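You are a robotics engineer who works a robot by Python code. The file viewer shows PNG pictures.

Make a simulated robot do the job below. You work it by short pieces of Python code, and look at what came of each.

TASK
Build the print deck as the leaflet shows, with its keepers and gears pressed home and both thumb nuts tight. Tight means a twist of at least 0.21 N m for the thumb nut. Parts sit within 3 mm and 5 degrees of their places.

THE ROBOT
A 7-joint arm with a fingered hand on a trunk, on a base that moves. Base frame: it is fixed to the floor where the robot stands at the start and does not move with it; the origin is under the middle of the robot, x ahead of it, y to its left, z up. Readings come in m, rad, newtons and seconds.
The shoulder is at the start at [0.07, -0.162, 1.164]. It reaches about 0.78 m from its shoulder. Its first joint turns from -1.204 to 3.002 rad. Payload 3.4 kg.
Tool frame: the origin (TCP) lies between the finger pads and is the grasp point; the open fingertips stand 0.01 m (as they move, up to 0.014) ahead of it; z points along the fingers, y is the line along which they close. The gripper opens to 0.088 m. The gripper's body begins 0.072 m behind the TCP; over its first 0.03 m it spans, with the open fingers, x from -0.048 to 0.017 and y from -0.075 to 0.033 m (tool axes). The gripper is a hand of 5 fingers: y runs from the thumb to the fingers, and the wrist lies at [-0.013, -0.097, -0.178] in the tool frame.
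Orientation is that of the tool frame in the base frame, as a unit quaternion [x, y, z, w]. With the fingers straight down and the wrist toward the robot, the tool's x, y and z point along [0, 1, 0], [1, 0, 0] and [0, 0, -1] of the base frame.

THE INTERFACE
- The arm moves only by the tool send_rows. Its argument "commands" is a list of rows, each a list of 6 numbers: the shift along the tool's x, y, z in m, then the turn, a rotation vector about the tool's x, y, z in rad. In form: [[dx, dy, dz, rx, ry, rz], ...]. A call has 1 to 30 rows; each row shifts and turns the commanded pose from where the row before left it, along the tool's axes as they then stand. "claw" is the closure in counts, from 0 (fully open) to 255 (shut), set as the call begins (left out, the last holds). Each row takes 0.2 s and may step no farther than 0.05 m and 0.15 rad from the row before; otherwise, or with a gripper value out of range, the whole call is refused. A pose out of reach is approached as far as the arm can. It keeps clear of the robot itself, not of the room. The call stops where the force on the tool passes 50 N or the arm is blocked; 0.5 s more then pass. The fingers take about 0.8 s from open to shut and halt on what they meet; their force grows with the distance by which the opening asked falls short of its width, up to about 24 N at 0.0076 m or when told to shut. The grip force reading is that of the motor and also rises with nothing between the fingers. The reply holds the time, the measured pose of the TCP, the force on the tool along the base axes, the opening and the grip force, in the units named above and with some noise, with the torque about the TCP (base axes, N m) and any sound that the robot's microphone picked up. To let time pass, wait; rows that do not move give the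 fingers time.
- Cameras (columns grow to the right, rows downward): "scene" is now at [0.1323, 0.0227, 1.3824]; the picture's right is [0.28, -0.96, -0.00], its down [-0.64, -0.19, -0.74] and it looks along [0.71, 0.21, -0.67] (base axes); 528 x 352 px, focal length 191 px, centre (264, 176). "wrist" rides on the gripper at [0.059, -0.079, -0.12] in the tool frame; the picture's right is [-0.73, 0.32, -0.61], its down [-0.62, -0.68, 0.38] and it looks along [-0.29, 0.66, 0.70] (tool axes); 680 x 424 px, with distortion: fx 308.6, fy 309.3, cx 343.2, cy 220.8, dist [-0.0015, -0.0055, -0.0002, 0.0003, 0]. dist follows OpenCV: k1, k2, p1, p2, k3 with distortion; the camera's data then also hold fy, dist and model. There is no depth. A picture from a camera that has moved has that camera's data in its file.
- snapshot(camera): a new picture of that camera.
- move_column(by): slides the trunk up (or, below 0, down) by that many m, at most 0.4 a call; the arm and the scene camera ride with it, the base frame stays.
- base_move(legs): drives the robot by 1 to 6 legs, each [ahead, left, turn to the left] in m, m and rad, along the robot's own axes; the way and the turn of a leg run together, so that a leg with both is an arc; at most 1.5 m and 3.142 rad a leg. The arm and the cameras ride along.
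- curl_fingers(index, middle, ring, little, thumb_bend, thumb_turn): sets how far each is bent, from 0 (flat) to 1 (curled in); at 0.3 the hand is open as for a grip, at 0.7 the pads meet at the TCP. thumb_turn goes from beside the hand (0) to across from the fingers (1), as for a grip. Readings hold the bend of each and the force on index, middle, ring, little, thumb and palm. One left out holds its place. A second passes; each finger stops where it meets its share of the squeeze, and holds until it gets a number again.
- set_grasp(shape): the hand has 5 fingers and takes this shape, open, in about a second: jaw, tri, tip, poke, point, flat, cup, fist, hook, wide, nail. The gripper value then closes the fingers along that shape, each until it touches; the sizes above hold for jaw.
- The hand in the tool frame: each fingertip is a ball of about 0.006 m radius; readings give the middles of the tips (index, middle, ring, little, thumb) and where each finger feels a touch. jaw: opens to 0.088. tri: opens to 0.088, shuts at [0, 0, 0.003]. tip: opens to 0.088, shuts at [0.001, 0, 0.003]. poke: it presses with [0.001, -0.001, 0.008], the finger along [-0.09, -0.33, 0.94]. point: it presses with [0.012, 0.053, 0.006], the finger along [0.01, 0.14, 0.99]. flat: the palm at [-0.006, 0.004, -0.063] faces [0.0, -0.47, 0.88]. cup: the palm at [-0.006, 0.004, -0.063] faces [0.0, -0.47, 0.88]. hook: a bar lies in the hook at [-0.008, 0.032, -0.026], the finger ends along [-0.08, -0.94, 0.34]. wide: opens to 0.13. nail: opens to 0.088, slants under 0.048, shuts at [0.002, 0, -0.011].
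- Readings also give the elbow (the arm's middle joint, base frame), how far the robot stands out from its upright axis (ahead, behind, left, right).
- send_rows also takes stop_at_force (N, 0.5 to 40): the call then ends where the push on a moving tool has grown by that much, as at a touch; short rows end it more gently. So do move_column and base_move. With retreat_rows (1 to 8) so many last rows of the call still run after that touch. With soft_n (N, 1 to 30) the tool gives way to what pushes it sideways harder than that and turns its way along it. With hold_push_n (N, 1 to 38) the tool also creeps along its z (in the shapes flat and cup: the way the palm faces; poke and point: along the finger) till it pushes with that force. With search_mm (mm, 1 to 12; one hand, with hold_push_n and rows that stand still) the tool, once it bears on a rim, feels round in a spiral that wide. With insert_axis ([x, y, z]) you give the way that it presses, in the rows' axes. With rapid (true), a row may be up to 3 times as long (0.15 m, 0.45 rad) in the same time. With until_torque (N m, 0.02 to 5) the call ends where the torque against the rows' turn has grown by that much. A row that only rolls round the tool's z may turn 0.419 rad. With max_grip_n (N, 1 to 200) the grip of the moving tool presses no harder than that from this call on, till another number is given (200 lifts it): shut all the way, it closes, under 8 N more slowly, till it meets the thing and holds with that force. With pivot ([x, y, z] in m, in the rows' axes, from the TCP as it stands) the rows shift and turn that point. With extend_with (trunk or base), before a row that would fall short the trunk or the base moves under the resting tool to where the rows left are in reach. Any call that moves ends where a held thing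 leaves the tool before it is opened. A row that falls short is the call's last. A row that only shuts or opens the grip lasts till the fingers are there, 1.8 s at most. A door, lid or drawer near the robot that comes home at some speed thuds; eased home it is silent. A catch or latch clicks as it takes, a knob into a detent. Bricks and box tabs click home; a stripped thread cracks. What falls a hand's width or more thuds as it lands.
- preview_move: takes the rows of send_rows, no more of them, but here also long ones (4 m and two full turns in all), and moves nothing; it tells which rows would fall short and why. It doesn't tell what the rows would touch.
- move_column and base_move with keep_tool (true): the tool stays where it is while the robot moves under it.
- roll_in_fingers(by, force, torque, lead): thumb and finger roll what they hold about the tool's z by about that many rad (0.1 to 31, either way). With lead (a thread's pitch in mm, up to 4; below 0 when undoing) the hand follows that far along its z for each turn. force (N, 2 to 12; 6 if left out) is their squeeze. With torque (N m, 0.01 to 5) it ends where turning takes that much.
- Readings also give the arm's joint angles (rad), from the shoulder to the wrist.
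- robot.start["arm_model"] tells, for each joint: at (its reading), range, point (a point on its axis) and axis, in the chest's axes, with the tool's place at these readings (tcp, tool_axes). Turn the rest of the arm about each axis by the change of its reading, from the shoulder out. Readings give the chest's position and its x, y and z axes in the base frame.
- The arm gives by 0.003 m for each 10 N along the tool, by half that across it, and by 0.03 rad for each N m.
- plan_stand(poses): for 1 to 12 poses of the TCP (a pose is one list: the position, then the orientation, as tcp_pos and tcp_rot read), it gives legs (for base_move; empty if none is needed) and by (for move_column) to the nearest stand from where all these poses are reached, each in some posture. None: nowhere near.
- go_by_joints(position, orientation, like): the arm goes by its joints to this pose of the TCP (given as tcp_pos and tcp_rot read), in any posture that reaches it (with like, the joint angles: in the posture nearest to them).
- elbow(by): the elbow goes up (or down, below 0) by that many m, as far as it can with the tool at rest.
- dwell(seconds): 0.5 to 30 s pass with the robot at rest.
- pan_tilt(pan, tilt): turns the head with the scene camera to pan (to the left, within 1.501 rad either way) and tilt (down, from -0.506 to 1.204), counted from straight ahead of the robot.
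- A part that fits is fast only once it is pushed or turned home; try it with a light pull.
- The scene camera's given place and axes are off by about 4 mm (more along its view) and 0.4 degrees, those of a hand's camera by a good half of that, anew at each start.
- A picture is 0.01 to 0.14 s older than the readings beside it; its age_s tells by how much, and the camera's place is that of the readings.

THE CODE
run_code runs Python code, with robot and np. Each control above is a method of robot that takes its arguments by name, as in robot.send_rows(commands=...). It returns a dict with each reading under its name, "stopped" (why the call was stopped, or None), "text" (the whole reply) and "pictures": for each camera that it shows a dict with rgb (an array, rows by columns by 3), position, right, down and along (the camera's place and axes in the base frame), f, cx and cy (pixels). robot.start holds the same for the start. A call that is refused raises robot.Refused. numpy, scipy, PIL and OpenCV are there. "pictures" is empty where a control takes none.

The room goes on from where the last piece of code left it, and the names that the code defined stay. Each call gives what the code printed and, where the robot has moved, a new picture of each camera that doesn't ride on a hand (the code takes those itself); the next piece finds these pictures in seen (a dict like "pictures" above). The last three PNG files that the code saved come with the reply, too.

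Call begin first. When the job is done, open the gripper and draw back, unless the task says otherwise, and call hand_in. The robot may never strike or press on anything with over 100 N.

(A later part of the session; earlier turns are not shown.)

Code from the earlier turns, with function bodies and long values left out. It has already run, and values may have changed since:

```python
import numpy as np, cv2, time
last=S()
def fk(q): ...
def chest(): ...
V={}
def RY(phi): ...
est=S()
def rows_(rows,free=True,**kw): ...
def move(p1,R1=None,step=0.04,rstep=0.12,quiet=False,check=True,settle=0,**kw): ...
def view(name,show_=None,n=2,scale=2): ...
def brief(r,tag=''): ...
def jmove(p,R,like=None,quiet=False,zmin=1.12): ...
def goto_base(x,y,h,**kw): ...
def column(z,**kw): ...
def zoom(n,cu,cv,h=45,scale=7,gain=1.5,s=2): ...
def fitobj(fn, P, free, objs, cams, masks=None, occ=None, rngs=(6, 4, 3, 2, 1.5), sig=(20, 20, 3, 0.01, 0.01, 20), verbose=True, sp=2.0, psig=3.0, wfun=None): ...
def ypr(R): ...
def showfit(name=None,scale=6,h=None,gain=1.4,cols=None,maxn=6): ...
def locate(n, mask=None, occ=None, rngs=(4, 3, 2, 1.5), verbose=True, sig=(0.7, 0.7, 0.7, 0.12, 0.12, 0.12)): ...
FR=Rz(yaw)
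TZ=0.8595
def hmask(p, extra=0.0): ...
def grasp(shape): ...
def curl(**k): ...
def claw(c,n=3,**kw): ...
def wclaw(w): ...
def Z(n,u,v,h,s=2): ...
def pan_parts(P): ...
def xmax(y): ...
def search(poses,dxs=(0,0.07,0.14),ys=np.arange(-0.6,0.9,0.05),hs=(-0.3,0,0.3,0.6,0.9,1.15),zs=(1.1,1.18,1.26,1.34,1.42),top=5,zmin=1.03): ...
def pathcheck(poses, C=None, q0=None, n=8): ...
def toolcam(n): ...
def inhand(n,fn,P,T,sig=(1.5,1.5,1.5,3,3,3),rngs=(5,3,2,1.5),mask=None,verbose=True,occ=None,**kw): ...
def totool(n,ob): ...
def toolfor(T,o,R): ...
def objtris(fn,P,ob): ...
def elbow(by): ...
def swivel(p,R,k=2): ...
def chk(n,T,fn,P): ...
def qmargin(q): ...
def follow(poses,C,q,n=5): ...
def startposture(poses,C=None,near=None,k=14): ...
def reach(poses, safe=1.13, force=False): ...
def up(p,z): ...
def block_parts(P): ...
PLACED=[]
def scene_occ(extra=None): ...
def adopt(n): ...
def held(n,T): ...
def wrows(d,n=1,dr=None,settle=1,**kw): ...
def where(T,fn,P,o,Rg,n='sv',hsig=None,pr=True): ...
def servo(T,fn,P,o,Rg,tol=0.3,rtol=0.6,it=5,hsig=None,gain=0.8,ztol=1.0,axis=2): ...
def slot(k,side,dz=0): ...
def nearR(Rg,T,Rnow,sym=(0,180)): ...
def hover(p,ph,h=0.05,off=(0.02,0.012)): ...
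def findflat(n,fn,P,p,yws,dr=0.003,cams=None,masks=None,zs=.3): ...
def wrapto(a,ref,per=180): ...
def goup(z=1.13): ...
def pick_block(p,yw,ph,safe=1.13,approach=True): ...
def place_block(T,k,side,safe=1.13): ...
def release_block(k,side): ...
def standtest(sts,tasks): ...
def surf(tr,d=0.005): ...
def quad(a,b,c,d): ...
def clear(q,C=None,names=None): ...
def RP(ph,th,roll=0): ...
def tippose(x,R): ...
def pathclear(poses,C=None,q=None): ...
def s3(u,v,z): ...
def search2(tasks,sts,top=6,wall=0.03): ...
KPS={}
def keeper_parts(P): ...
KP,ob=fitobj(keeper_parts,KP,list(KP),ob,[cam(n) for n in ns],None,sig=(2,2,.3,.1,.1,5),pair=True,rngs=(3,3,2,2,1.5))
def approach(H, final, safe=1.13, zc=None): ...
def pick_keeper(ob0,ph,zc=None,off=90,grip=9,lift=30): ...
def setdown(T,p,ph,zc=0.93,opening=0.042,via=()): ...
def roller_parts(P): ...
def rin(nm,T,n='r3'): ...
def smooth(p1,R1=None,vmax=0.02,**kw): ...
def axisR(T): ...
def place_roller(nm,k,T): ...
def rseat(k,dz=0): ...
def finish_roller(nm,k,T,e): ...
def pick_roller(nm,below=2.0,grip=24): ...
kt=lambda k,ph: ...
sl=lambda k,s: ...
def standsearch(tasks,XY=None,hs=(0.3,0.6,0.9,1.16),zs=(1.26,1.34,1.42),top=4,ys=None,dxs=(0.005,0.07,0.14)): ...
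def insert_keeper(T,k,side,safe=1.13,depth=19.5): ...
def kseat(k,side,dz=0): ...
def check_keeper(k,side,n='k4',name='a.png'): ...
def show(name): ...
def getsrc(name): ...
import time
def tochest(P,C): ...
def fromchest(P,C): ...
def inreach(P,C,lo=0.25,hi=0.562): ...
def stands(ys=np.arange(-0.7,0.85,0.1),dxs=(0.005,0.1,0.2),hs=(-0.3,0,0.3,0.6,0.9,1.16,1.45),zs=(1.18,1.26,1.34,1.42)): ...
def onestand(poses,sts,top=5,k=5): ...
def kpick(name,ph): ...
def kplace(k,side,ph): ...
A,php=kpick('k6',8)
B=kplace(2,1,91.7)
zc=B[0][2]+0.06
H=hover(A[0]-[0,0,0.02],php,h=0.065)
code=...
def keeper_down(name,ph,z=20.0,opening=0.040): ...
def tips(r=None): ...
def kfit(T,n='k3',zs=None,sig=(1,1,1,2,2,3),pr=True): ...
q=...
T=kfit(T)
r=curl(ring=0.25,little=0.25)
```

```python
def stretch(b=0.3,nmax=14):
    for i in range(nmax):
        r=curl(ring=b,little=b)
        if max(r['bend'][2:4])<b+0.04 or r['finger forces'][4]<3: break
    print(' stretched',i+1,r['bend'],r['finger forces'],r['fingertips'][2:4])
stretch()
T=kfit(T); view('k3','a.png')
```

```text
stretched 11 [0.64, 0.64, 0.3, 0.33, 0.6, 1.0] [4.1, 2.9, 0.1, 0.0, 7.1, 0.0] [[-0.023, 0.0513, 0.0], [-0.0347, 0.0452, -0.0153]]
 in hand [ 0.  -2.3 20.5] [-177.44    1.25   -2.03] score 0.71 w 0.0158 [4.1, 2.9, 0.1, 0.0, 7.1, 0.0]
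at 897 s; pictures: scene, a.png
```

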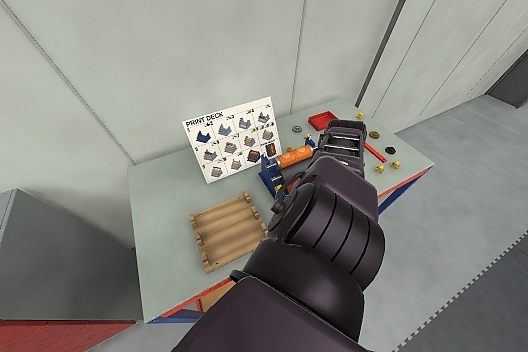

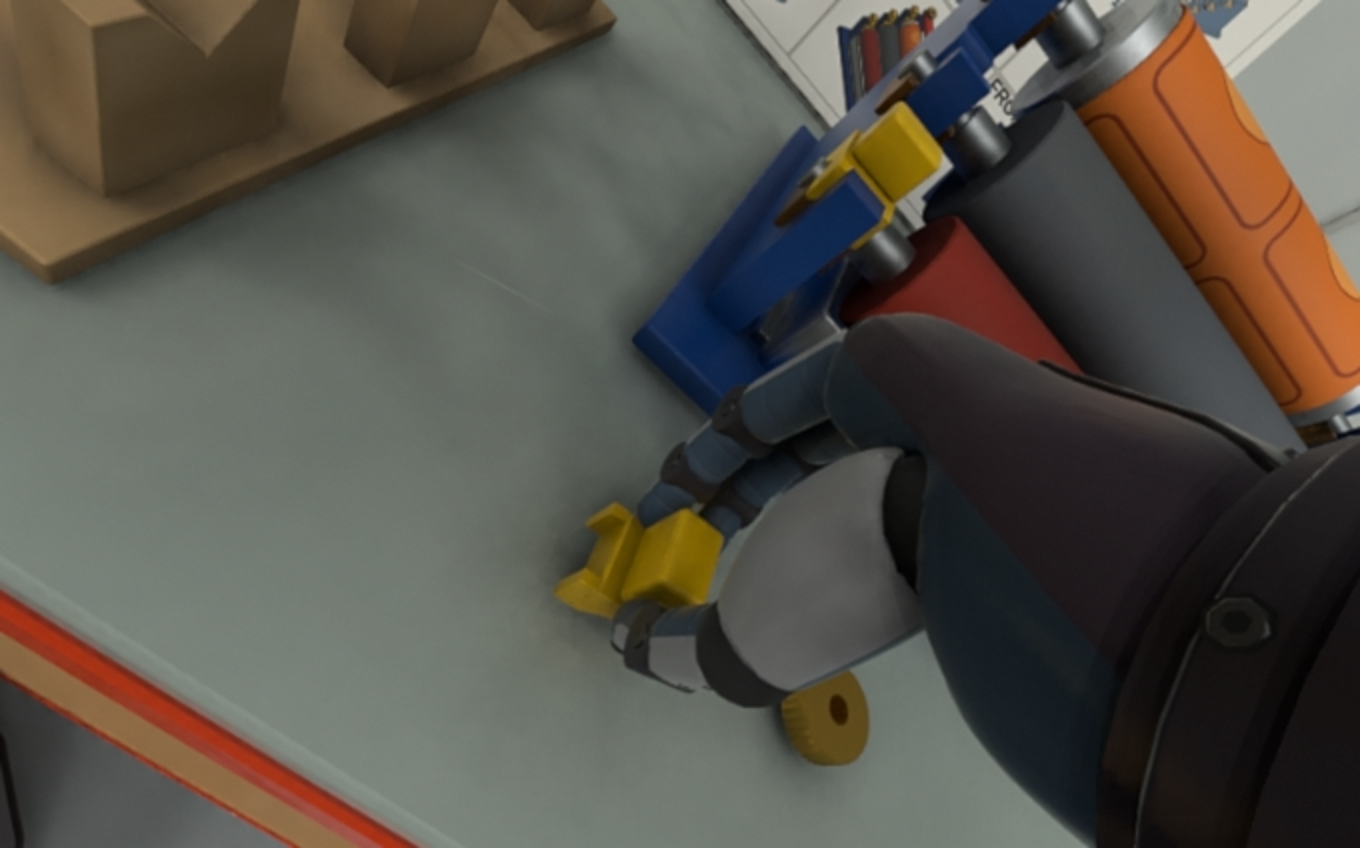

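```python
code='''
def keeper_over(T,k,side,ph,via=(),step=0.016,carry=True):
    Rg=nearR(FR,T,RY(ph)); Pt,Rt=toolfor(T,slot(k,side,72),Rg)
    if carry:
        ps_=[(est.p,est.R),(up(est.p,max(Pt[2],est.p[2])),est.R)]+list(via)+[(Pt,Rt)]
        print(' carry margin',round(follow(ps_+[(Pt-[0,0,0.058],Rt)],chest(),last.r['joint angles'])[0],2))
        for a in ps_[1:]: move(*a,step=step,rstep=0.07,quiet=True)
        rows_([[0]*6])
    T=kfit(T); assert fitobj.score>0.55
    e,er,T=servo(T,keeper_parts,KP,slot(k,side,72),Rg,tol=1.0,ztol=5,it=2)
    wrows([0,0,-36-e[2]],n=5)
    e,er,T=servo(T,keeper_parts,KP,slot(k,side,33),Rg,hsig=(.7,.7,.3,1,1,1.5),tol=0.4,ztol=1.5,it=6)
    zoom('sv',650,560,80,5).save('a.png')
    return T,Rg,e
'''
open('h28.py','w').write(code); exec(code,globals())
T,Rg,e=keeper_over(T,2,1,91.7)
show(V['sv'],'b.png',2)
```

```text
carry margin 0.35
 in hand [ 0.7 -2.1 20.5] [-176.27    3.45   -3.36] score 0.81 w 0.0153 [4.4, 2.7, 0.0, 0.0, 6.8, 0.0]
  off mm [-0.7  -0.57 -0.07] deg [-1.32  2.25  1.71] | loc d [-0.04 -0.35 -0.03 -0.05 -0.05  0.07] F [-0.8, -0.5, 0.9]
  off mm [-0.94 -0.29 -0.18] deg [ 0.09 -0.24 -0.03] | loc d [-0.61 -0.52 -0.51 -0.06 -0.05  0.04] F [0.5, -0.3, 0.6]
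   inhand score 0.8 d [ 0.09 -0.17 -0.05  0.32  0.02  0.07]
  off mm [-1.33  0.12  2.89] deg [-0.12 -0.21 -0.09] | loc d [-1.31  0.22 -0.32  0.01 -0.03  0.06] F [-0.3, -0.7, -0.3]
  off mm [0.55 0.82 0.21] deg [-0.16 -0.16 -0.14] | loc d [-0.55  1.02  0.28  0.03 -0.03  0.03] F [-0.9, -0.3, 0.0]
  off mm [ 0.22 -0.03 -0.45] deg [-0.21 -0.2  -0.13] | loc d [-0.43  0.2  -0.72  0.05 -0.04  0.03] F [-0.1, 0.4, 0.5]
at 909 s; pictures: scene, a.png, b.png
```

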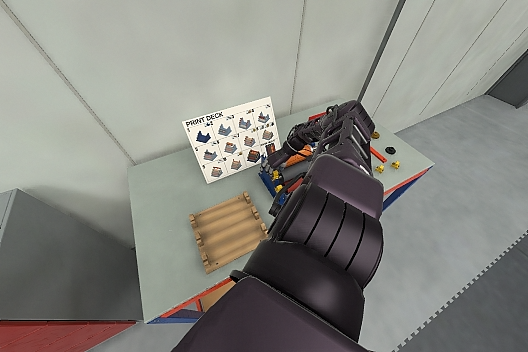

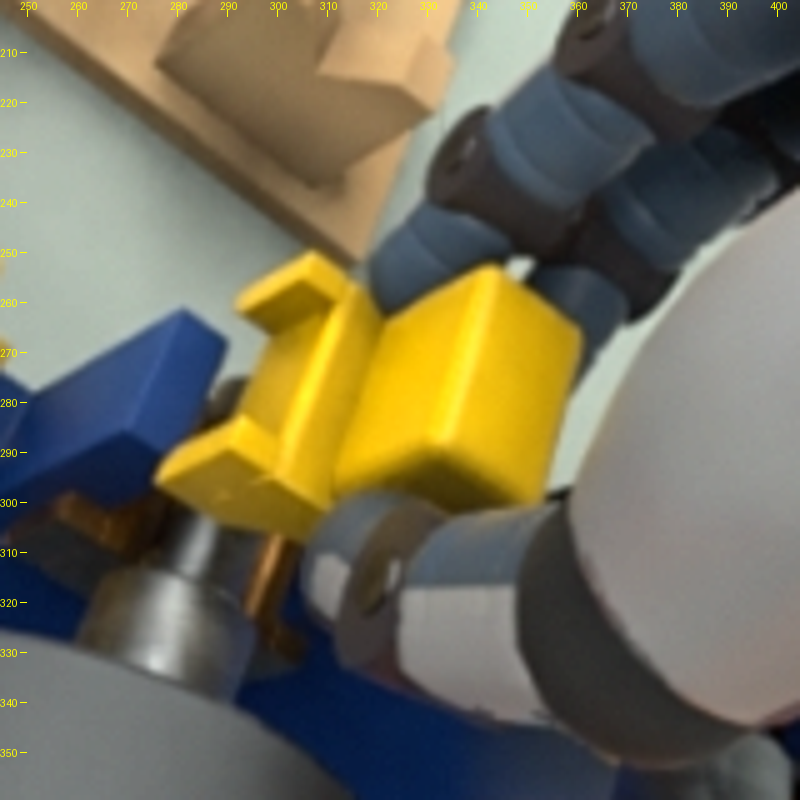

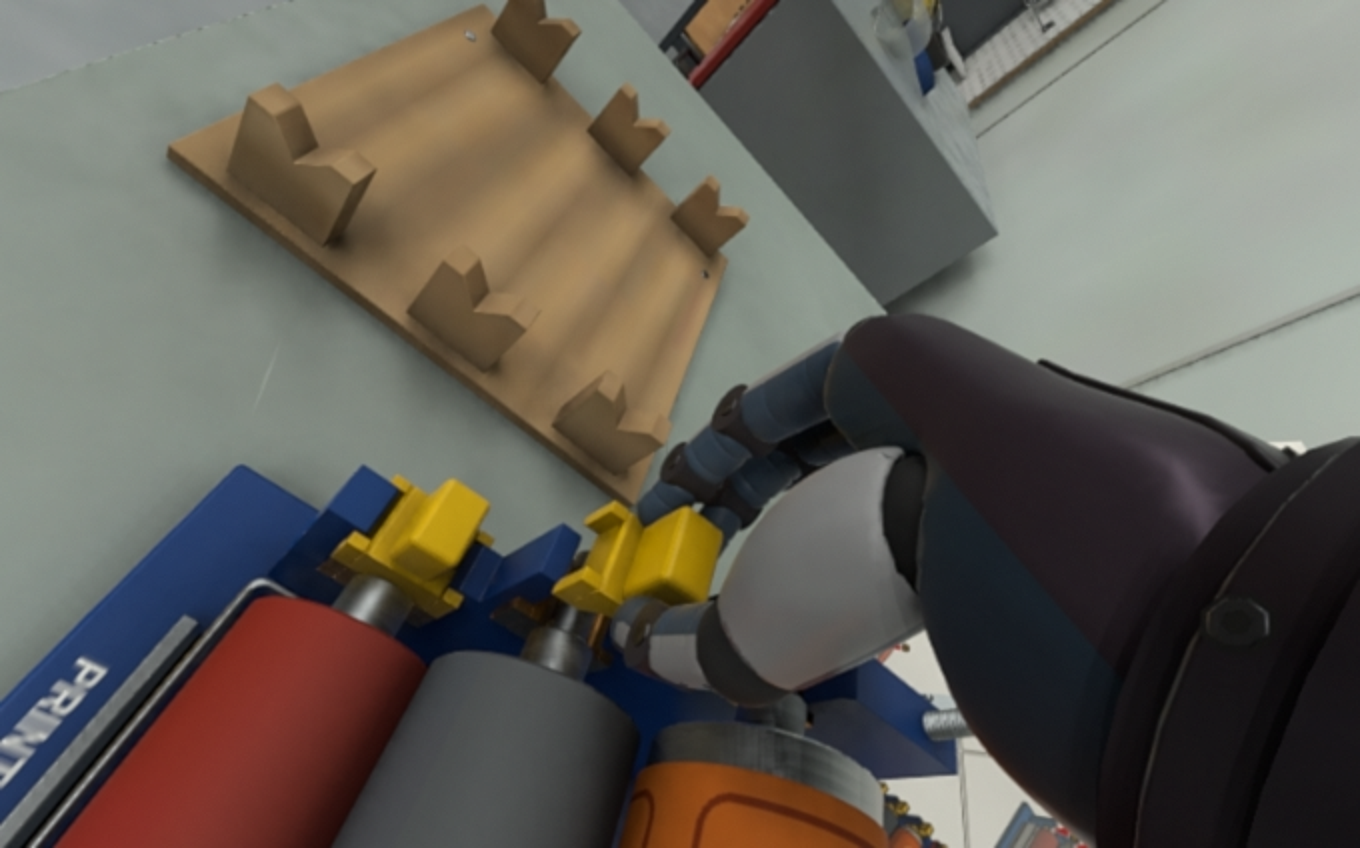

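```python
r=wrows([0,0,-(33+e[2]-20)],n=7,settle=0,stop_at_force=3); brief(r)
e,er,T2=where(T,keeper_parts,KP,kseat(2,1),Rg,hsig=(.7,.7,.7,2,2,2)); zoom('sv',650,560,80,5).save('a.png')
```

```text
t=911.5 p=[0.7362, 0.3369, 0.9863] F=[-0.5, 1.3, 0.1] T=[0.04, -0.03, 0.0] w=0.0153 ff=[4.7, 3.0, 0.1, 0.0, 6.7, 0.1] stop=None
   > touch: [[0.0065, 0.0092, 0.0043], [-0.0088, 0.0104, 0.0065], -, -, [-0.0009, -0.0123, 0.0042]]
   inhand score 0.72 d [ 0.26 -0.14 -0.1   0.16  0.35 -0.15]
  off mm [-0.41 -0.34  6.43] deg [-0.28  0.18  0.05] | loc d [-0.81 -0.14 -0.72  0.01 -0.05  0.03] F [-0.5, 1.3, 0.1]
at 911 s; pictures: scene, a.png
```

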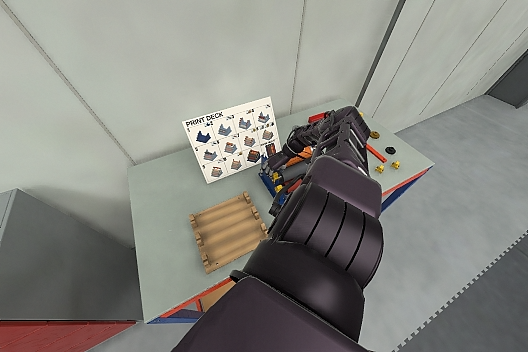

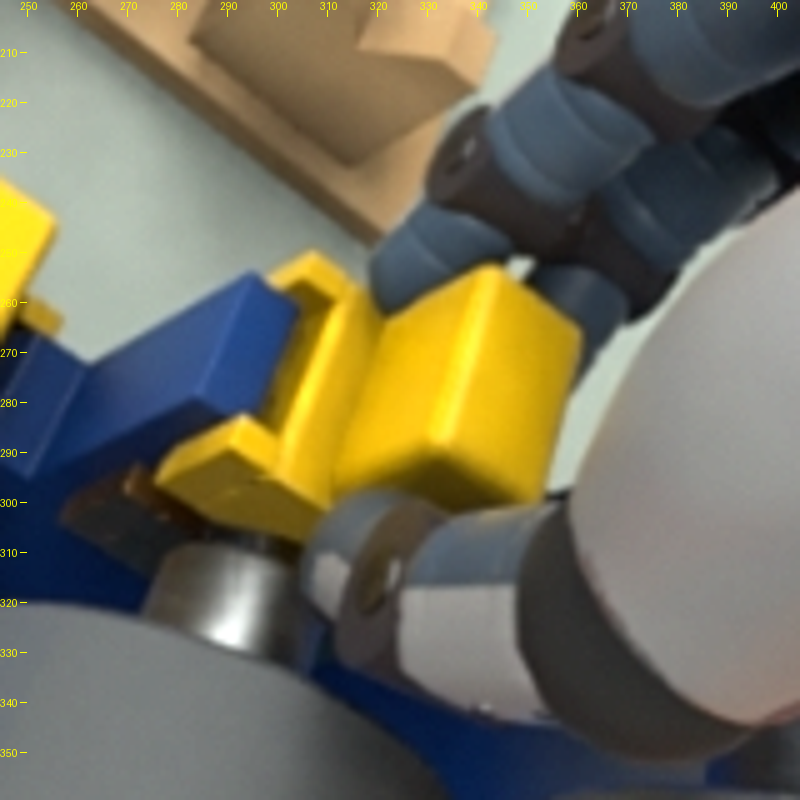

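```python
code='''
def sounds(r): return [l for l in r['text'].split('\\n') if 'sound' in l.lower() or 'hear' in l.lower() or 'microphone' in l.lower()]
def pushsteps(d,n,fmax=12,stop_on_sound=True):
    d=np.array(d,float); u=d/np.linalg.norm(d)
    for i in range(n):
        r=wrows(d,n=1,settle=2); F=np.array(r.get('mean force') or r['contact_force']); s=sounds(r)
        print('  ',i+1,np.round(r['tcp_pos'],4),F.round(1),r['finger forces'],s,r['stopped'] or '')
        if (s and stop_on_sound) or np.linalg.norm(F)>fmax or r['stopped']: break
    return r
'''
open('h29.py','w').write(code); exec(code,globals())
r=pushsteps([0,0,-1],10,fmax=12)
e,er,T2=where(T,keeper_parts,KP,kseat(2,1),Rg,hsig=(.7,.7,.7,2,2,2)); zoom('sv',650,560,80,5).save('a.png')
```

```text
1 [0.7363 0.3367 0.9859] [0.5 1.9 1. ] [5.0, 3.7, 0.1, 0.0, 6.7, 0.0] [] 
   2 [0.7353 0.337  0.9845] [0.1 0.8 0. ] [4.8, 3.4, 0.1, 0.0, 6.9, 0.0] [] 
   3 [0.7365 0.3362 0.9829] [0.8 1.2 0.5] [5.2, 3.7, 0.1, 0.0, 6.6, 0.0] [] 
   4 [0.7369 0.336  0.9833] [0.6 1.9 0.6] [5.3, 3.8, 0.0, 0.0, 6.5, 0.0] [] 
   5 [0.7363 0.3367 0.9809] [0.1 1.1 0.1] [4.9, 3.1, 0.0, 0.0, 6.8, 0.0] [] 
   6 [0.7367 0.337  0.9806] [0.2 1.  0.7] [5.1, 3.1, 0.0, 0.0, 7.5, 0.0] [] 
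   7 [0.7367 0.3369 0.9805] [0.3 1.4 1.5] [5.5, 3.3, 0.0, 0.1, 8.1, 0.1] [] 
   8 [0.7367 0.337  0.9802] [0.5 1.7 5.9] [3.7, 4.9, 0.0, 0.0, 9.5, 0.1] ['heard: snap'] 
   inhand score 0.6 d [-0.01  0.18 -0.69  0.8  -0.3   0.51]
  off mm [ 0.17 -0.26 -0.33] deg [-0.21 -0.26 -0.13] | loc d [-0.48  0.1   0.17  0.01  0.02 -0.01] F [-0.2, 2.1, 6.2]
at 918 s; pictures: scene, a.png
```

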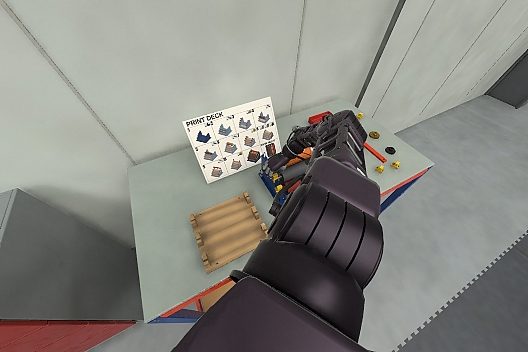

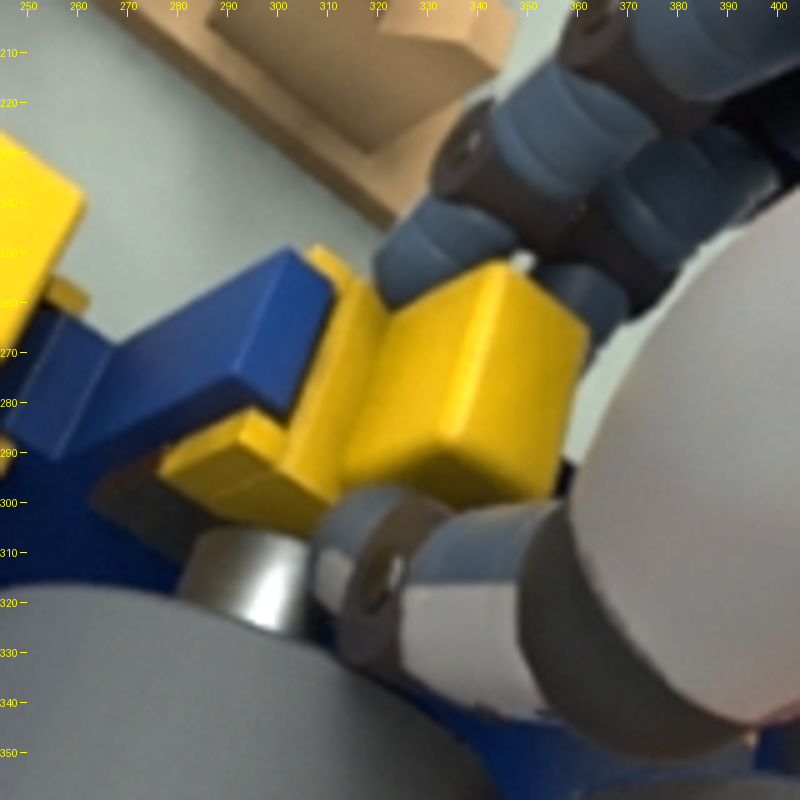

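```python
r=pushsteps([0,0,1],4,fmax=7)
e,er,T2=where(T,keeper_parts,KP,kseat(2,1),Rg,hsig=(.7,.7,1.5,2,2,2))
```

```text
1 [0.7368 0.3373 0.9804] [1.  2.3 4.4] [3.6, 4.7, 0.0, 0.0, 6.9, 0.0] [] 
   2 [0.7367 0.3374 0.9805] [1.4 1.7 2.5] [3.5, 4.0, 0.1, 0.0, 5.9, 0.0] [] 
   3 [0.7366 0.3373 0.9809] [ 1.2  1.6 -0.7] [3.4, 3.2, 0.0, 0.0, 5.0, 0.0] [] 
   4 [0.7368 0.3372 0.9811] [ 0.6  1.7 -3. ] [3.5, 2.9, 0.0, 0.1, 4.1, 0.0] [] 
   inhand score 0.68 d [-0.05 -0.14 -0.8   0.44 -1.28  0.76]
  off mm [ 0.11 -0.47  1.89] deg [-0.7 -1.4 -1. ] | loc d [-0.72 -0.17 -1.28  0.02 -0.04  0.05] F [-0.1, 2.0, -3.2]
at 920 s; pictures: scene
```

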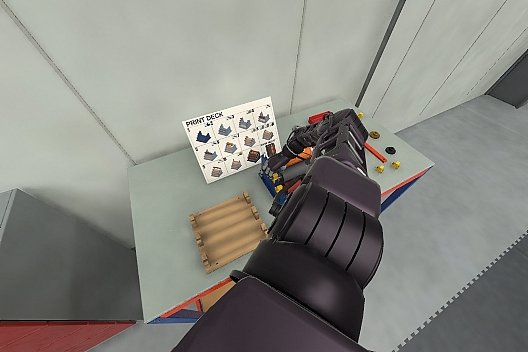

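```python
wrows([0,0,-1])
for i in range(3):
    r=curl(index=0.56,middle=0.56,thumb_bend=0.565); print(r['bend'],r['finger forces'],r['contact_force'])
    if r['bend'][0]<0.58 and r['bend'][4]<0.58: break
r=wrows([0,0,40],n=8,stop_at_force=4); brief(r)
check_keeper(2,1)
```

```text
[0.56, 0.57, 0.3, 0.32, 0.58, 1.0] [0.1, 0.0, 0.0, 0.1, 1.9, 0.0] [0.7, 0.4, 1.9]
[0.56, 0.56, 0.3, 0.32, 0.51, 1.0] [0.1, 0.0, 0.0, 0.1, 1.5, 0.1] [-1.3, 1.1, 1.2]
 t=925.8 p=[0.7373, 0.3355, 1.0213] F=[-0.7, -0.2, 0.2] T=[0.01, -0.02, -0.03] w=0.0308 ff=[0.1, 0.0, 0.0, 0.0, 0.1, 0.1] stop=None
 keeper 2 1 [0.08 0.23 0.76] [-0.67 -0.38  0.11] score 0.83
at 926 s; pictures: scene, a.png
```

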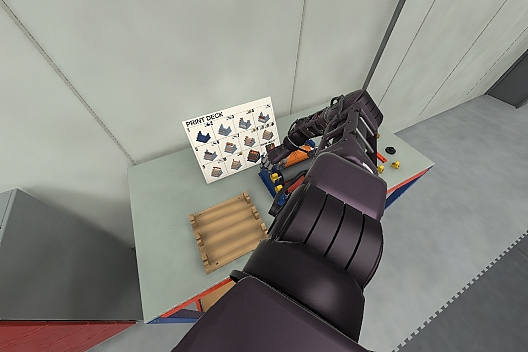

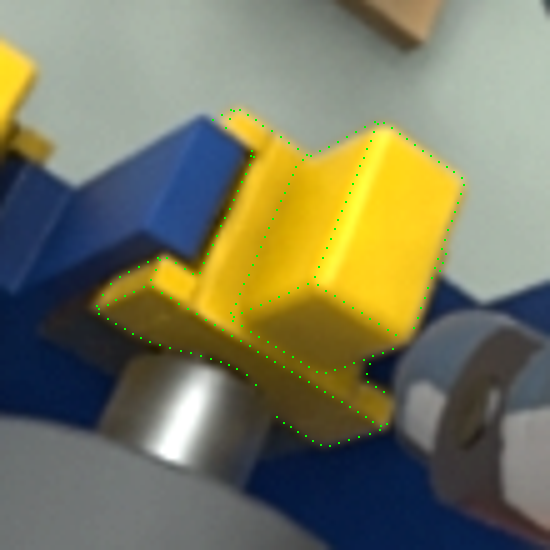

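```python
PLACED.append((keeper_parts,KP,(kseat(2,1,0.7),FR)))
goup(1.13); grasp('tri')
t0=time.time()
for name,php,k,side,ph in [('k4',-14,3,1,91.7),('k4',-14,3,1,-88.3),('k2',112,3,1,91.7),('k2',-68,2,-1,-88.3),('k3',-68,2,-1,-88.3),('k3',-68,1,-1,-88.3),('k1',19,3,-1,91.7)]:
    A,php=kpick(name,php); B=kplace(k,side,ph); zc=B[0][2]+0.06
    ps_=[A,(up(A[0],zc),A[1]),(up(B[0],zc),B[1]),B]
    print(name,round(php,1),k,side,ph); 
    for r_ in onestand(ps_,stands(ys=np.arange(-0.7,0.85,0.05),dxs=(0.0,0.08),zs=(1.1,1.18,1.26,1.34,1.42)),top=4): print('   ',r_)
    print(time.time()-t0)
```

```text
k4 -14.2 3 1 91.7
    (0.38, (0.222, 0.2, 0.9, 1.18), [-0.7, 1.87, -0.49, 1.08, 1.97, -0.2, 0.83])
    (0.37, (0.223, 0.15, 0.9, 1.26), [0.9, 1.42, -1.67, 0.97, 1.17, -0.46, 1.22])
    (0.28, (0.227, 0.0, 1.45, 1.18), [1.08, 1.97, -1.97, 1.26, 1.22, -0.54, 1.46])
    (0.28, (0.225, 0.05, 1.16, 1.18), [-0.3, 1.88, -0.87, 1.3, 1.3, -0.33, 1.67])
3.7144217491149902
k4 -14.2 3 1 -88.3
    (0.03, (0.223, 0.15, 1.45, 1.26), [2.13, 2.24, -2.2, 0.66, 1.23, -0.59, 0.41])
    (0.03, (0.223, 0.15, 1.45, 1.18), [1.15, 2.02, -2.42, 0.94, -0.64, 0.22, -2.89])
    (0.03, (0.222, 0.2, 1.45, 1.18), [2.05, 2.3, -1.69, 0.7, 1.08, -0.85, 0.17])
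4.505967378616333
k2 111.5 3 1 91.7
    (0.31, (0.225, 0.05, 0.6, 1.34), [0.71, 1.52, -1.97, 1.39, -0.15, 0.77, 0.49])
    (0.1, (0.228, -0.05, 0.9, 1.26), [1.7, 2.27, -2.35, 1.86, 2.05, -0.94, -1.81])
    (0.07, (0.224, 0.1, 0.6, 1.34), [0.4, 1.5, -1.73, 1.2, -0.06, 0.93, 0.36])
    (0.04, (0.227, 0.0, 0.9, 1.26), [1.68, 2.32, -2.32, 1.72, 2.12, -1.05, -1.98])
8.11908507347107
k2 -68.5 2 -1 -88.3
    (0.2, (0.143, 0.15, 1.45, 1.34), [-0.54, 1.17, -1.96, 1.23, -0.62, -0.45, -1.17])
    (0.17, (0.14, 0.3, 0.9, 1.26), [-0.35, 1.63, -1.78, 1.23, -0.84, -0.24, -1.6])
    (0.11, (0.143, 0.15, 1.45, 1.26), [-0.36, 1.32, -2.32, 1.49, 2.4, 0.66, 2.13])
    (0.1, (0.141, 0.25, 1.16, 1.26), [-0.18, 1.42, -2.4, 1.28, 2.25, 0.53, 2.05])
12.80341362953186
k3 -68.4 2 -1 -88.3
    (0.27, (0.222, 0.2, 1.16, 1.26), [2.59, 1.9, 0.93, 1.32, -0.72, -0.8, -1.18])
    (0.24, (0.221, 0.25, 1.16, 1.26), [2.44, 2.08, 0.87, 0.98, 2.35, 0.79, 2.26])
    (0.23, (0.145, 0.05, 1.45, 1.26), [-0.49, 1.36, -2.13, 1.58, -0.67, -0.67, -1.17])
    (0.21, (0.225, 0.05, 1.45, 1.34), [2.73, 2.05, 1.0, 1.53, -0.35, -0.78, -1.38])
17.90198826789856
k3 -68.4 1 -1 -88.3
    (0.3, (0.222, 0.2, 1.16, 1.26), [2.59, 1.9, 0.93, 1.32, -0.72, -0.8, -1.18])
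    (0.23, (0.143, 0.15, 1.45, 1.26), [-0.75, 1.02, -2.19, 1.07, 2.27, 0.73, 2.46])
    (0.2, (0.141, 0.25, 1.16, 1.18), [2.47, 1.96, 0.61, 0.94, -0.96, -0.89, -0.53])
    (0.19, (0.145, 0.05, 1.45, 1.26), [-0.75, 1.38, -1.81, 1.58, 2.49, 0.63, 1.88])
22.874974489212036
k1 18.8 3 -1 91.7
    (0.25, (0.236, -0.4, 1.45, 1.26), [2.45, 2.16, -2.14, 0.6, 1.37, -0.71, -0.38])
    (0.21, (0.235, -0.35, 1.16, 1.18), [1.82, 1.82, -2.24, 0.96, 1.82, -0.54, -0.07])
    (0.2, (0.233, -0.3, 1.16, 1.18), [0.64, 1.7, -1.77, 0.8, 0.08, 0.44, 2.21])
    (0.2, (0.233, -0.3, 1.16, 1.1), [0.82, 1.88, -1.58, 0.93, 2.53, -0.55, -0.47])
25.084511518478394
at 928 s; pictures: scene
```

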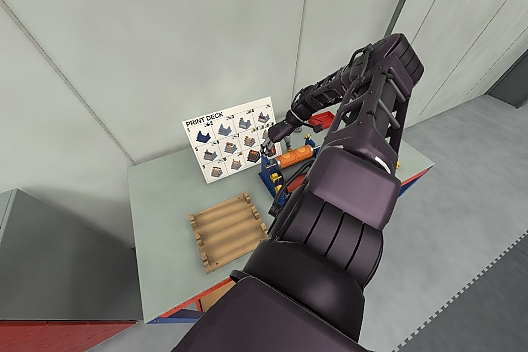

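```python
goup(1.2)
goto_base(0.205,0.15,0.9); print(last.r['robot x, y, heading'])
goto_base(0.222,0.15,0.9)
column(1.26,keep_tool=True)
A,php=kpick('k4',-14); B=kplace(3,1,91.7); zc=1.085
H=hover(A[0]-[0,0,0.02],php,h=0.065)
ps_=[(up(H[0],1.13),H[1]),H,A,(up(A[0],zc),A[1]),(up(B[0],zc),B[1]),B]
q,m_=startposture(ps_,near=np.array(last.r['joint angles']),k=24); print(q,m_,last.r['joint angles'],est.p)
print(pathclear(ps_,chest(),q))
```

```text
base [0.2082, 0.1456, 0.895] [0.7925, 0.0477, 1.1994] None
[0.2082, 0.1456, 0.895]
base [0.2228, 0.1464, 0.895] [0.8058, 0.0525, 1.1991] None
column [0.2248, 0.1469, 1.261] [0.8057, 0.0507, 1.1997] None
[ 0.8437  1.8329 -0.9282  1.3726  1.2743 -1.0825  0.869 ] 0.28 [0.232, 2.231, -0.88, 1.354, -0.04, 1.347, 1.255] [0.8057 0.0507 1.1997]
(0.28, {'frame': (0.032, 'cam'), 'leaf': (0.125, 'cam'), 'rollers': (0.031, 'hand'), 'table': (0.06, 'hand'), 'wall': (0.274, 'hand')}, array([ 0.95,  1.26, -1.01,  1.63,  1.66, -0.95, -0.47]))
at 938 s; pictures: scene
```

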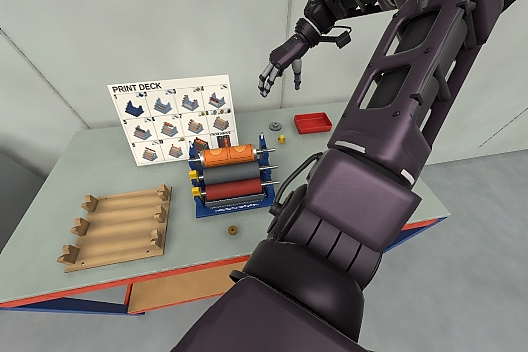

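```python
ps_=[(up(H[0],1.2),H[1]),H,A,(up(A[0],zc),A[1]),(up(B[0],zc),B[1]),B]
q,m_=startposture(ps_,near=np.array(last.r['joint angles']),k=24); print(q,m_)
print(pathclear(ps_,chest(),q))
# path of the joint move
q0=np.array(last.r['joint angles']); c_,CR_=chest()
for s in np.linspace(0,1,7):
    qq=q0+(q-q0)*s; print((CR_@fk(qq)[0]+c_).round(3),clear(qq))
```

```text
[ 0.5828  1.8917 -0.5649  1.2946  1.3816 -1.1956  0.7672] 0.22
(0.22, {'frame': (0.032, 'cam'), 'leaf': (0.125, 'cam'), 'rollers': (0.031, 'hand'), 'table': (0.06, 'hand'), 'wall': (0.274, 'hand')}, array([ 0.83,  1.23, -0.85,  1.63,  1.61, -1.01, -0.46]))
[0.806 0.052 1.2  ] {'frame': (0.219, 'hand'), 'leaf': (0.296, 'hand'), 'rollers': (0.239, 'hand'), 'table': (0.37, 'upper'), 'wall': (0.386, 'fore')}
[0.898 0.096 1.237] {'frame': (0.232, 'hand'), 'leaf': (0.264, 'hand'), 'rollers': (0.259, 'hand'), 'table': (0.367, 'upper'), 'wall': (0.354, 'hand')}
[0.976 0.092 1.287] {'frame': (0.252, 'cam'), 'leaf': (0.259, 'hand'), 'rollers': (0.274, 'cam'), 'table': (0.364, 'upper'), 'wall': (0.299, 'hand')}
[1.025 0.047 1.313] {'frame': (0.265, 'cam'), 'leaf': (0.269, 'hand'), 'rollers': (0.29, 'cam'), 'table': (0.361, 'upper'), 'wall': (0.263, 'hand')}
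[ 1.039 -0.005  1.297] {'frame': (0.276, 'cam'), 'leaf': (0.278, 'hand'), 'rollers': (0.304, 'cam'), 'table': (0.358, 'upper'), 'wall': (0.25, 'hand')}
[ 1.013 -0.033  1.249] {'frame': (0.277, 'cam'), 'leaf': (0.278, 'hand'), 'rollers': (0.305, 'cam'), 'table': (0.355, 'upper'), 'wall': (0.258, 'hand')}
[ 0.952 -0.026  1.201] {'frame': (0.245, 'hand'), 'leaf': (0.272, 'hand'), 'rollers': (0.279, 'hand'), 'table': (0.353, 'upper'), 'wall': (0.291, 'hand')}
at 938 s; pictures: none, as the robot has not moved
```

```python
code='''
def jclear(q,n=9):
    q0=np.array(last.r['joint angles']); out={}
    for s in np.linspace(0,1,n):
        for k,v in clear(q0+(np.array(q)-q0)*s).items():
            if k not in out or v[0]<out[k][0]: out[k]=v
    return out
def keeper_grip(T,spare=False,grip=8):
    r=claw(255,4,max_grip_n=grip); print(' grip',r['gripper_width'],r['finger forces'],tips(),r['contact_force'])
    r=wrows([0,0,8],n=3); T=kfit((np.array([0,-0.001,0.0205]),T[1]),zs=[18,21])
    if spare: stretch(); T=kfit(T)
    zoom('k3',650,560,80,5).save('a.png'); return T
'''
open('h30.py','w').write(code); exec(code,globals())
jmove(up(H[0],1.2),H[1],like=q,quiet=True)
T=keeper_down('k4',php)
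show(V['k1'],'b.png',2); zoom('k2',650,560,80,5).save('a.png')
```

```text
found [ 0.9691 -0.01    0.8595] yaw 75.94 score 0.84
 pre [-2.82 -2.36 -0.62] [179.94  -0.03   0.3 ] 0.69
 pre [ 0.61 -0.47  0.57] [-179.98   -0.11    0.37] 0.7
 pre [ 0.06  0.08 -0.22] [180.    -0.1    0.44] 0.68
at 951 s; pictures: scene, b.png, a.png
```

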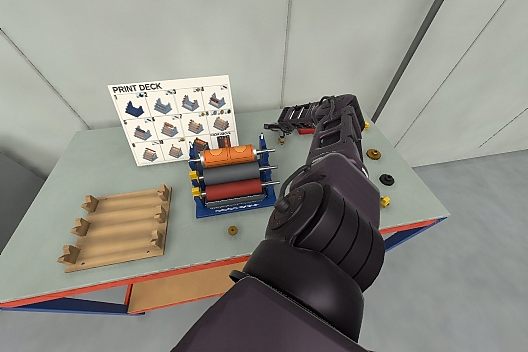

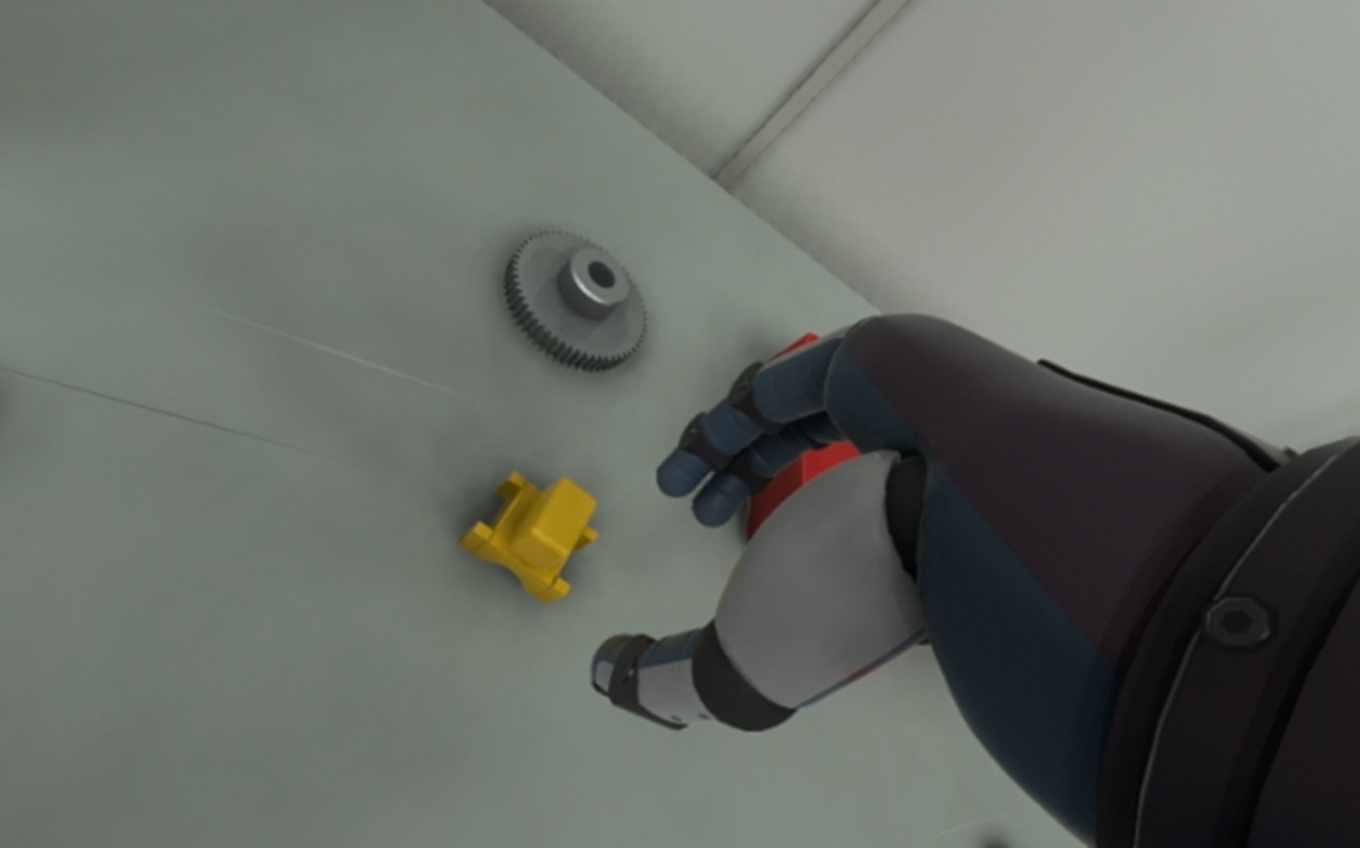

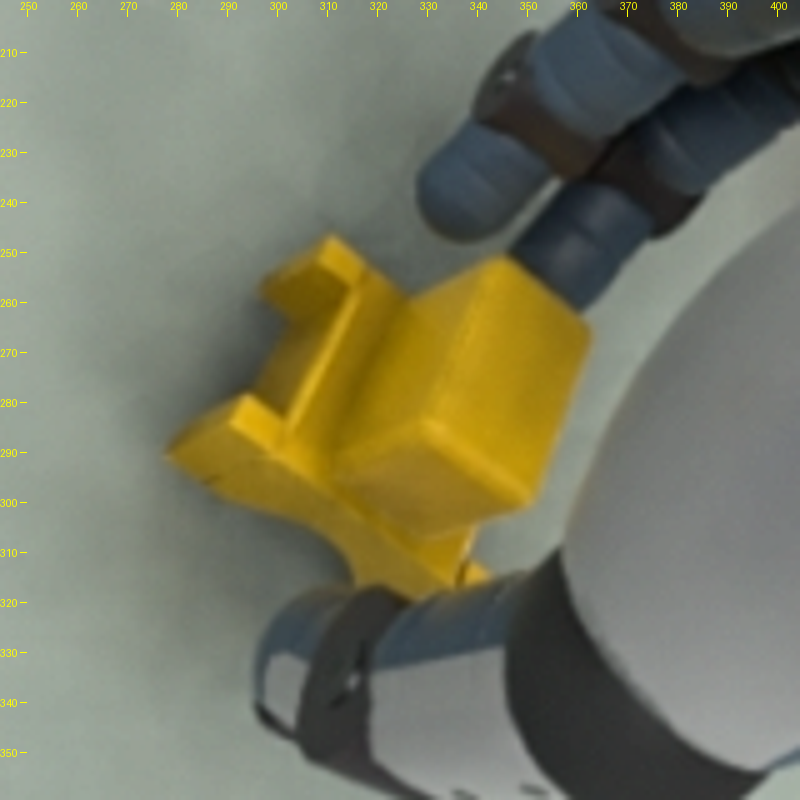

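```python
V['G1']=V['k1']; V['G1b']=V['k2']
T=keeper_grip(T)
assert fitobj.score>0.6 and abs(ypr(T[1])[2])<5 and last.r['finger forces'][4]>5
move(up(est.p,0.95),step=0.016,quiet=True); T=kfit(T)
T,Rg,e=keeper_over(T,3,1,91.7)
show(V['sv'],'b.png',2)
```

```text
grip 0.0176 [3.3, 4.8, 0.0, 0.0, 8.1, 0.0] [[8.1, 12.9, 2.6], [-8.1, 12.0, 3.4], [1.3, -18.5, 1.6]] [0.1, 0.3, 0.9]
 in hand [ 1.2 -2.  20.6] [-177.94    2.32    1.03] score 0.67 w 0.0163 [3.4, 4.4, 0.1, 0.0, 8.0, 0.0]
 in hand [ 1.1 -1.7 21.2] [-177.24    2.84    0.79] score 0.63 w 0.0163 [3.4, 4.5, 0.0, 0.1, 7.9, 0.0]
 carry margin 0.35
 in hand [ 2.3 -2.6 20.3] [-175.22    6.08    0.77] score 0.82 w 0.0171 [3.6, 3.8, 0.0, 0.0, 7.5, 0.0]
  off mm [ 1.07 -1.07 -0.91] deg [-2.4   3.07  0.13] | loc d [-0.2  -0.34 -0.31 -0.02 -0.03 -0.01] F [-1.0, 0.0, 0.7]
  off mm [ 0.35  0.08 -0.59] deg [0.04 0.09 0.09] | loc d [-0.09  0.04 -0.3   0.   -0.02 -0.02] F [0.6, -0.5, -0.7]
   inhand score 0.82 d [ 0.15 -0.18 -0.03  0.17  0.06  0.12]
  off mm [-0.23  0.29  3.23] deg [-0.1   0.22 -0.01] | loc d [-0.54  0.57  0.07 -0.   -0.    0.01] F [0.1, -0.2, 0.2]
  off mm [0.04 0.18 0.48] deg [-0.11  0.23 -0.05] | loc d [-0.47 -0.18  0.2   0.   -0.01 -0.05] F [0.0, -0.3, 0.0]
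at 966 s; pictures: scene, a.png, b.png
```

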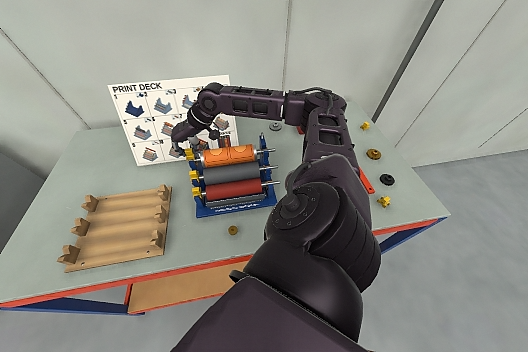

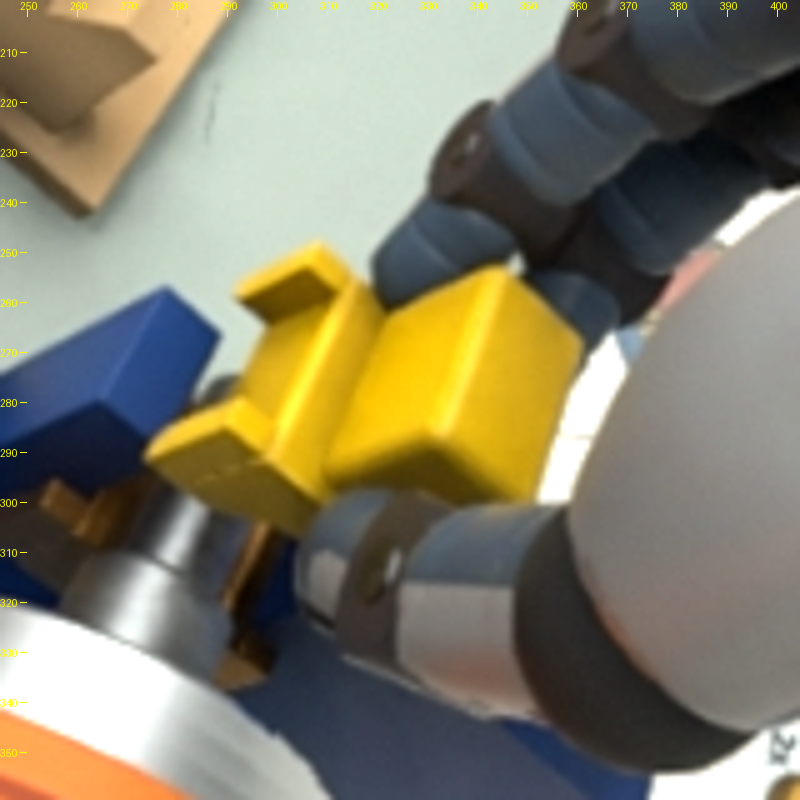

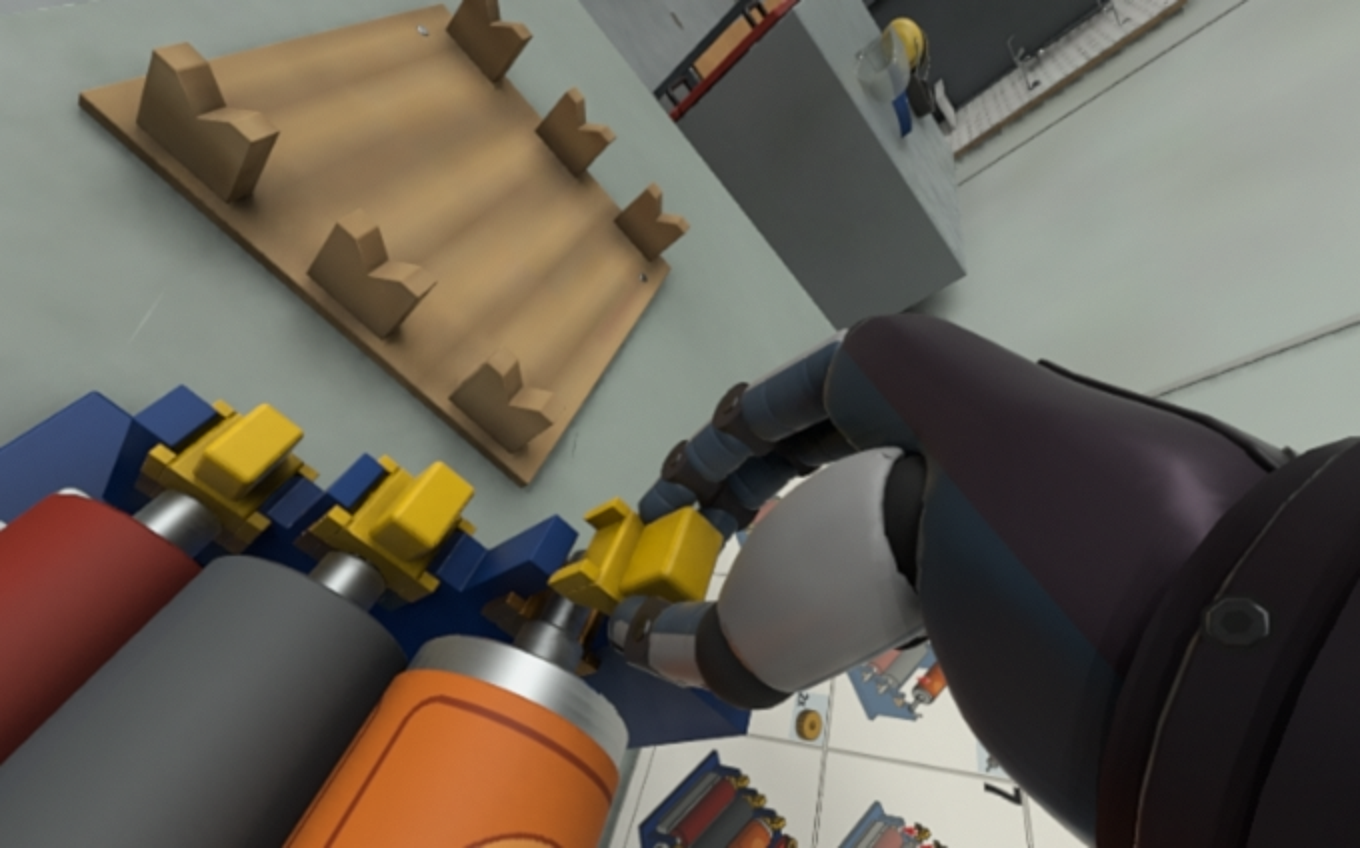

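```python
code='''
def keeper_in(T,Rg,e,k,side,fmax=11):
    r=wrows([0,0,-(33+e[2]-19)],n=7,settle=0,stop_at_force=3); brief(r)
    e,er,T2=where(T,keeper_parts,KP,kseat(k,side),Rg,hsig=(.7,.7,.7,2,2,2)); zoom('sv',650,560,80,5).save('a.png')
    if r['stopped'] or e[2]>8 or np.abs(e[:2]).max()>1.5: return False
    r=pushsteps([0,0,-1],10,fmax=fmax)
    e,er,T2=where(T2,keeper_parts,KP,kseat(k,side),Rg,hsig=(.7,.7,.7,2,2,2)); zoom('sv',650,560,80,5).save('a.png')
    return bool(sounds(r))
'''
open('h31.py','w').write(code); exec(code,globals())
ok=keeper_in(T,Rg,e,3,1); print(ok)
```

```text
t=968.2 p=[0.7829, 0.339, 1.0198] F=[0.5, 0.7, -0.6] T=[0.03, -0.01, 0.01] w=0.0171 ff=[3.8, 4.0, 0.1, 0.1, 7.4, 0.0] stop=None
   > touch: [[0.0065, 0.0093, 0.0027], [-0.0039, 0.0102, 0.0091], -, -, [0.0007, -0.0135, 0.0032]]
   inhand score 0.67 d [ 0.32 -0.23 -0.18  0.42  0.58  0.11]
  off mm [-0.62 -0.42  4.96] deg [-0.48  0.78 -0.17] | loc d [-0.46 -0.15 -0.14 -0.02  0.   -0.02] F [0.5, 0.7, -0.6]
   1 [0.7817 0.3383 1.019 ] [1.  0.9 0.6] [3.9, 4.0, 0.0, 0.0, 7.4, 0.0] [] 
   2 [0.7819 0.3383 1.0185] [-0.2  1.   0.1] [4.0, 4.1, 0.0, 0.1, 7.3, 0.0] [] 
   3 [0.7818 0.3382 1.0162] [ 0.4  0.1 -0. ] [3.8, 4.2, 0.0, 0.1, 7.4, 0.0] [] 
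   4 [0.7821 0.3381 1.0161] [-0.6  0.7  0.4] [3.3, 5.1, 0.0, 0.1, 7.6, 0.0] [] 
   5 [0.7822 0.3381 1.0158] [0.1 1.2 2.7] [3.6, 5.8, 0.0, 0.0, 8.5, 0.1] ['heard: snap'] 
   inhand score 0.68 d [ 0.14 -0.48 -0.59  0.16  0.14  0.29]
  off mm [-0.28 -0.55  1.47] deg [-0.65  0.92 -0.46] | loc d [-0.07  0.26  0.26 -0.02 -0.02 -0.01] F [0.4, 0.9, 3.4]
True
at 972 s; pictures: scene, a.png
```

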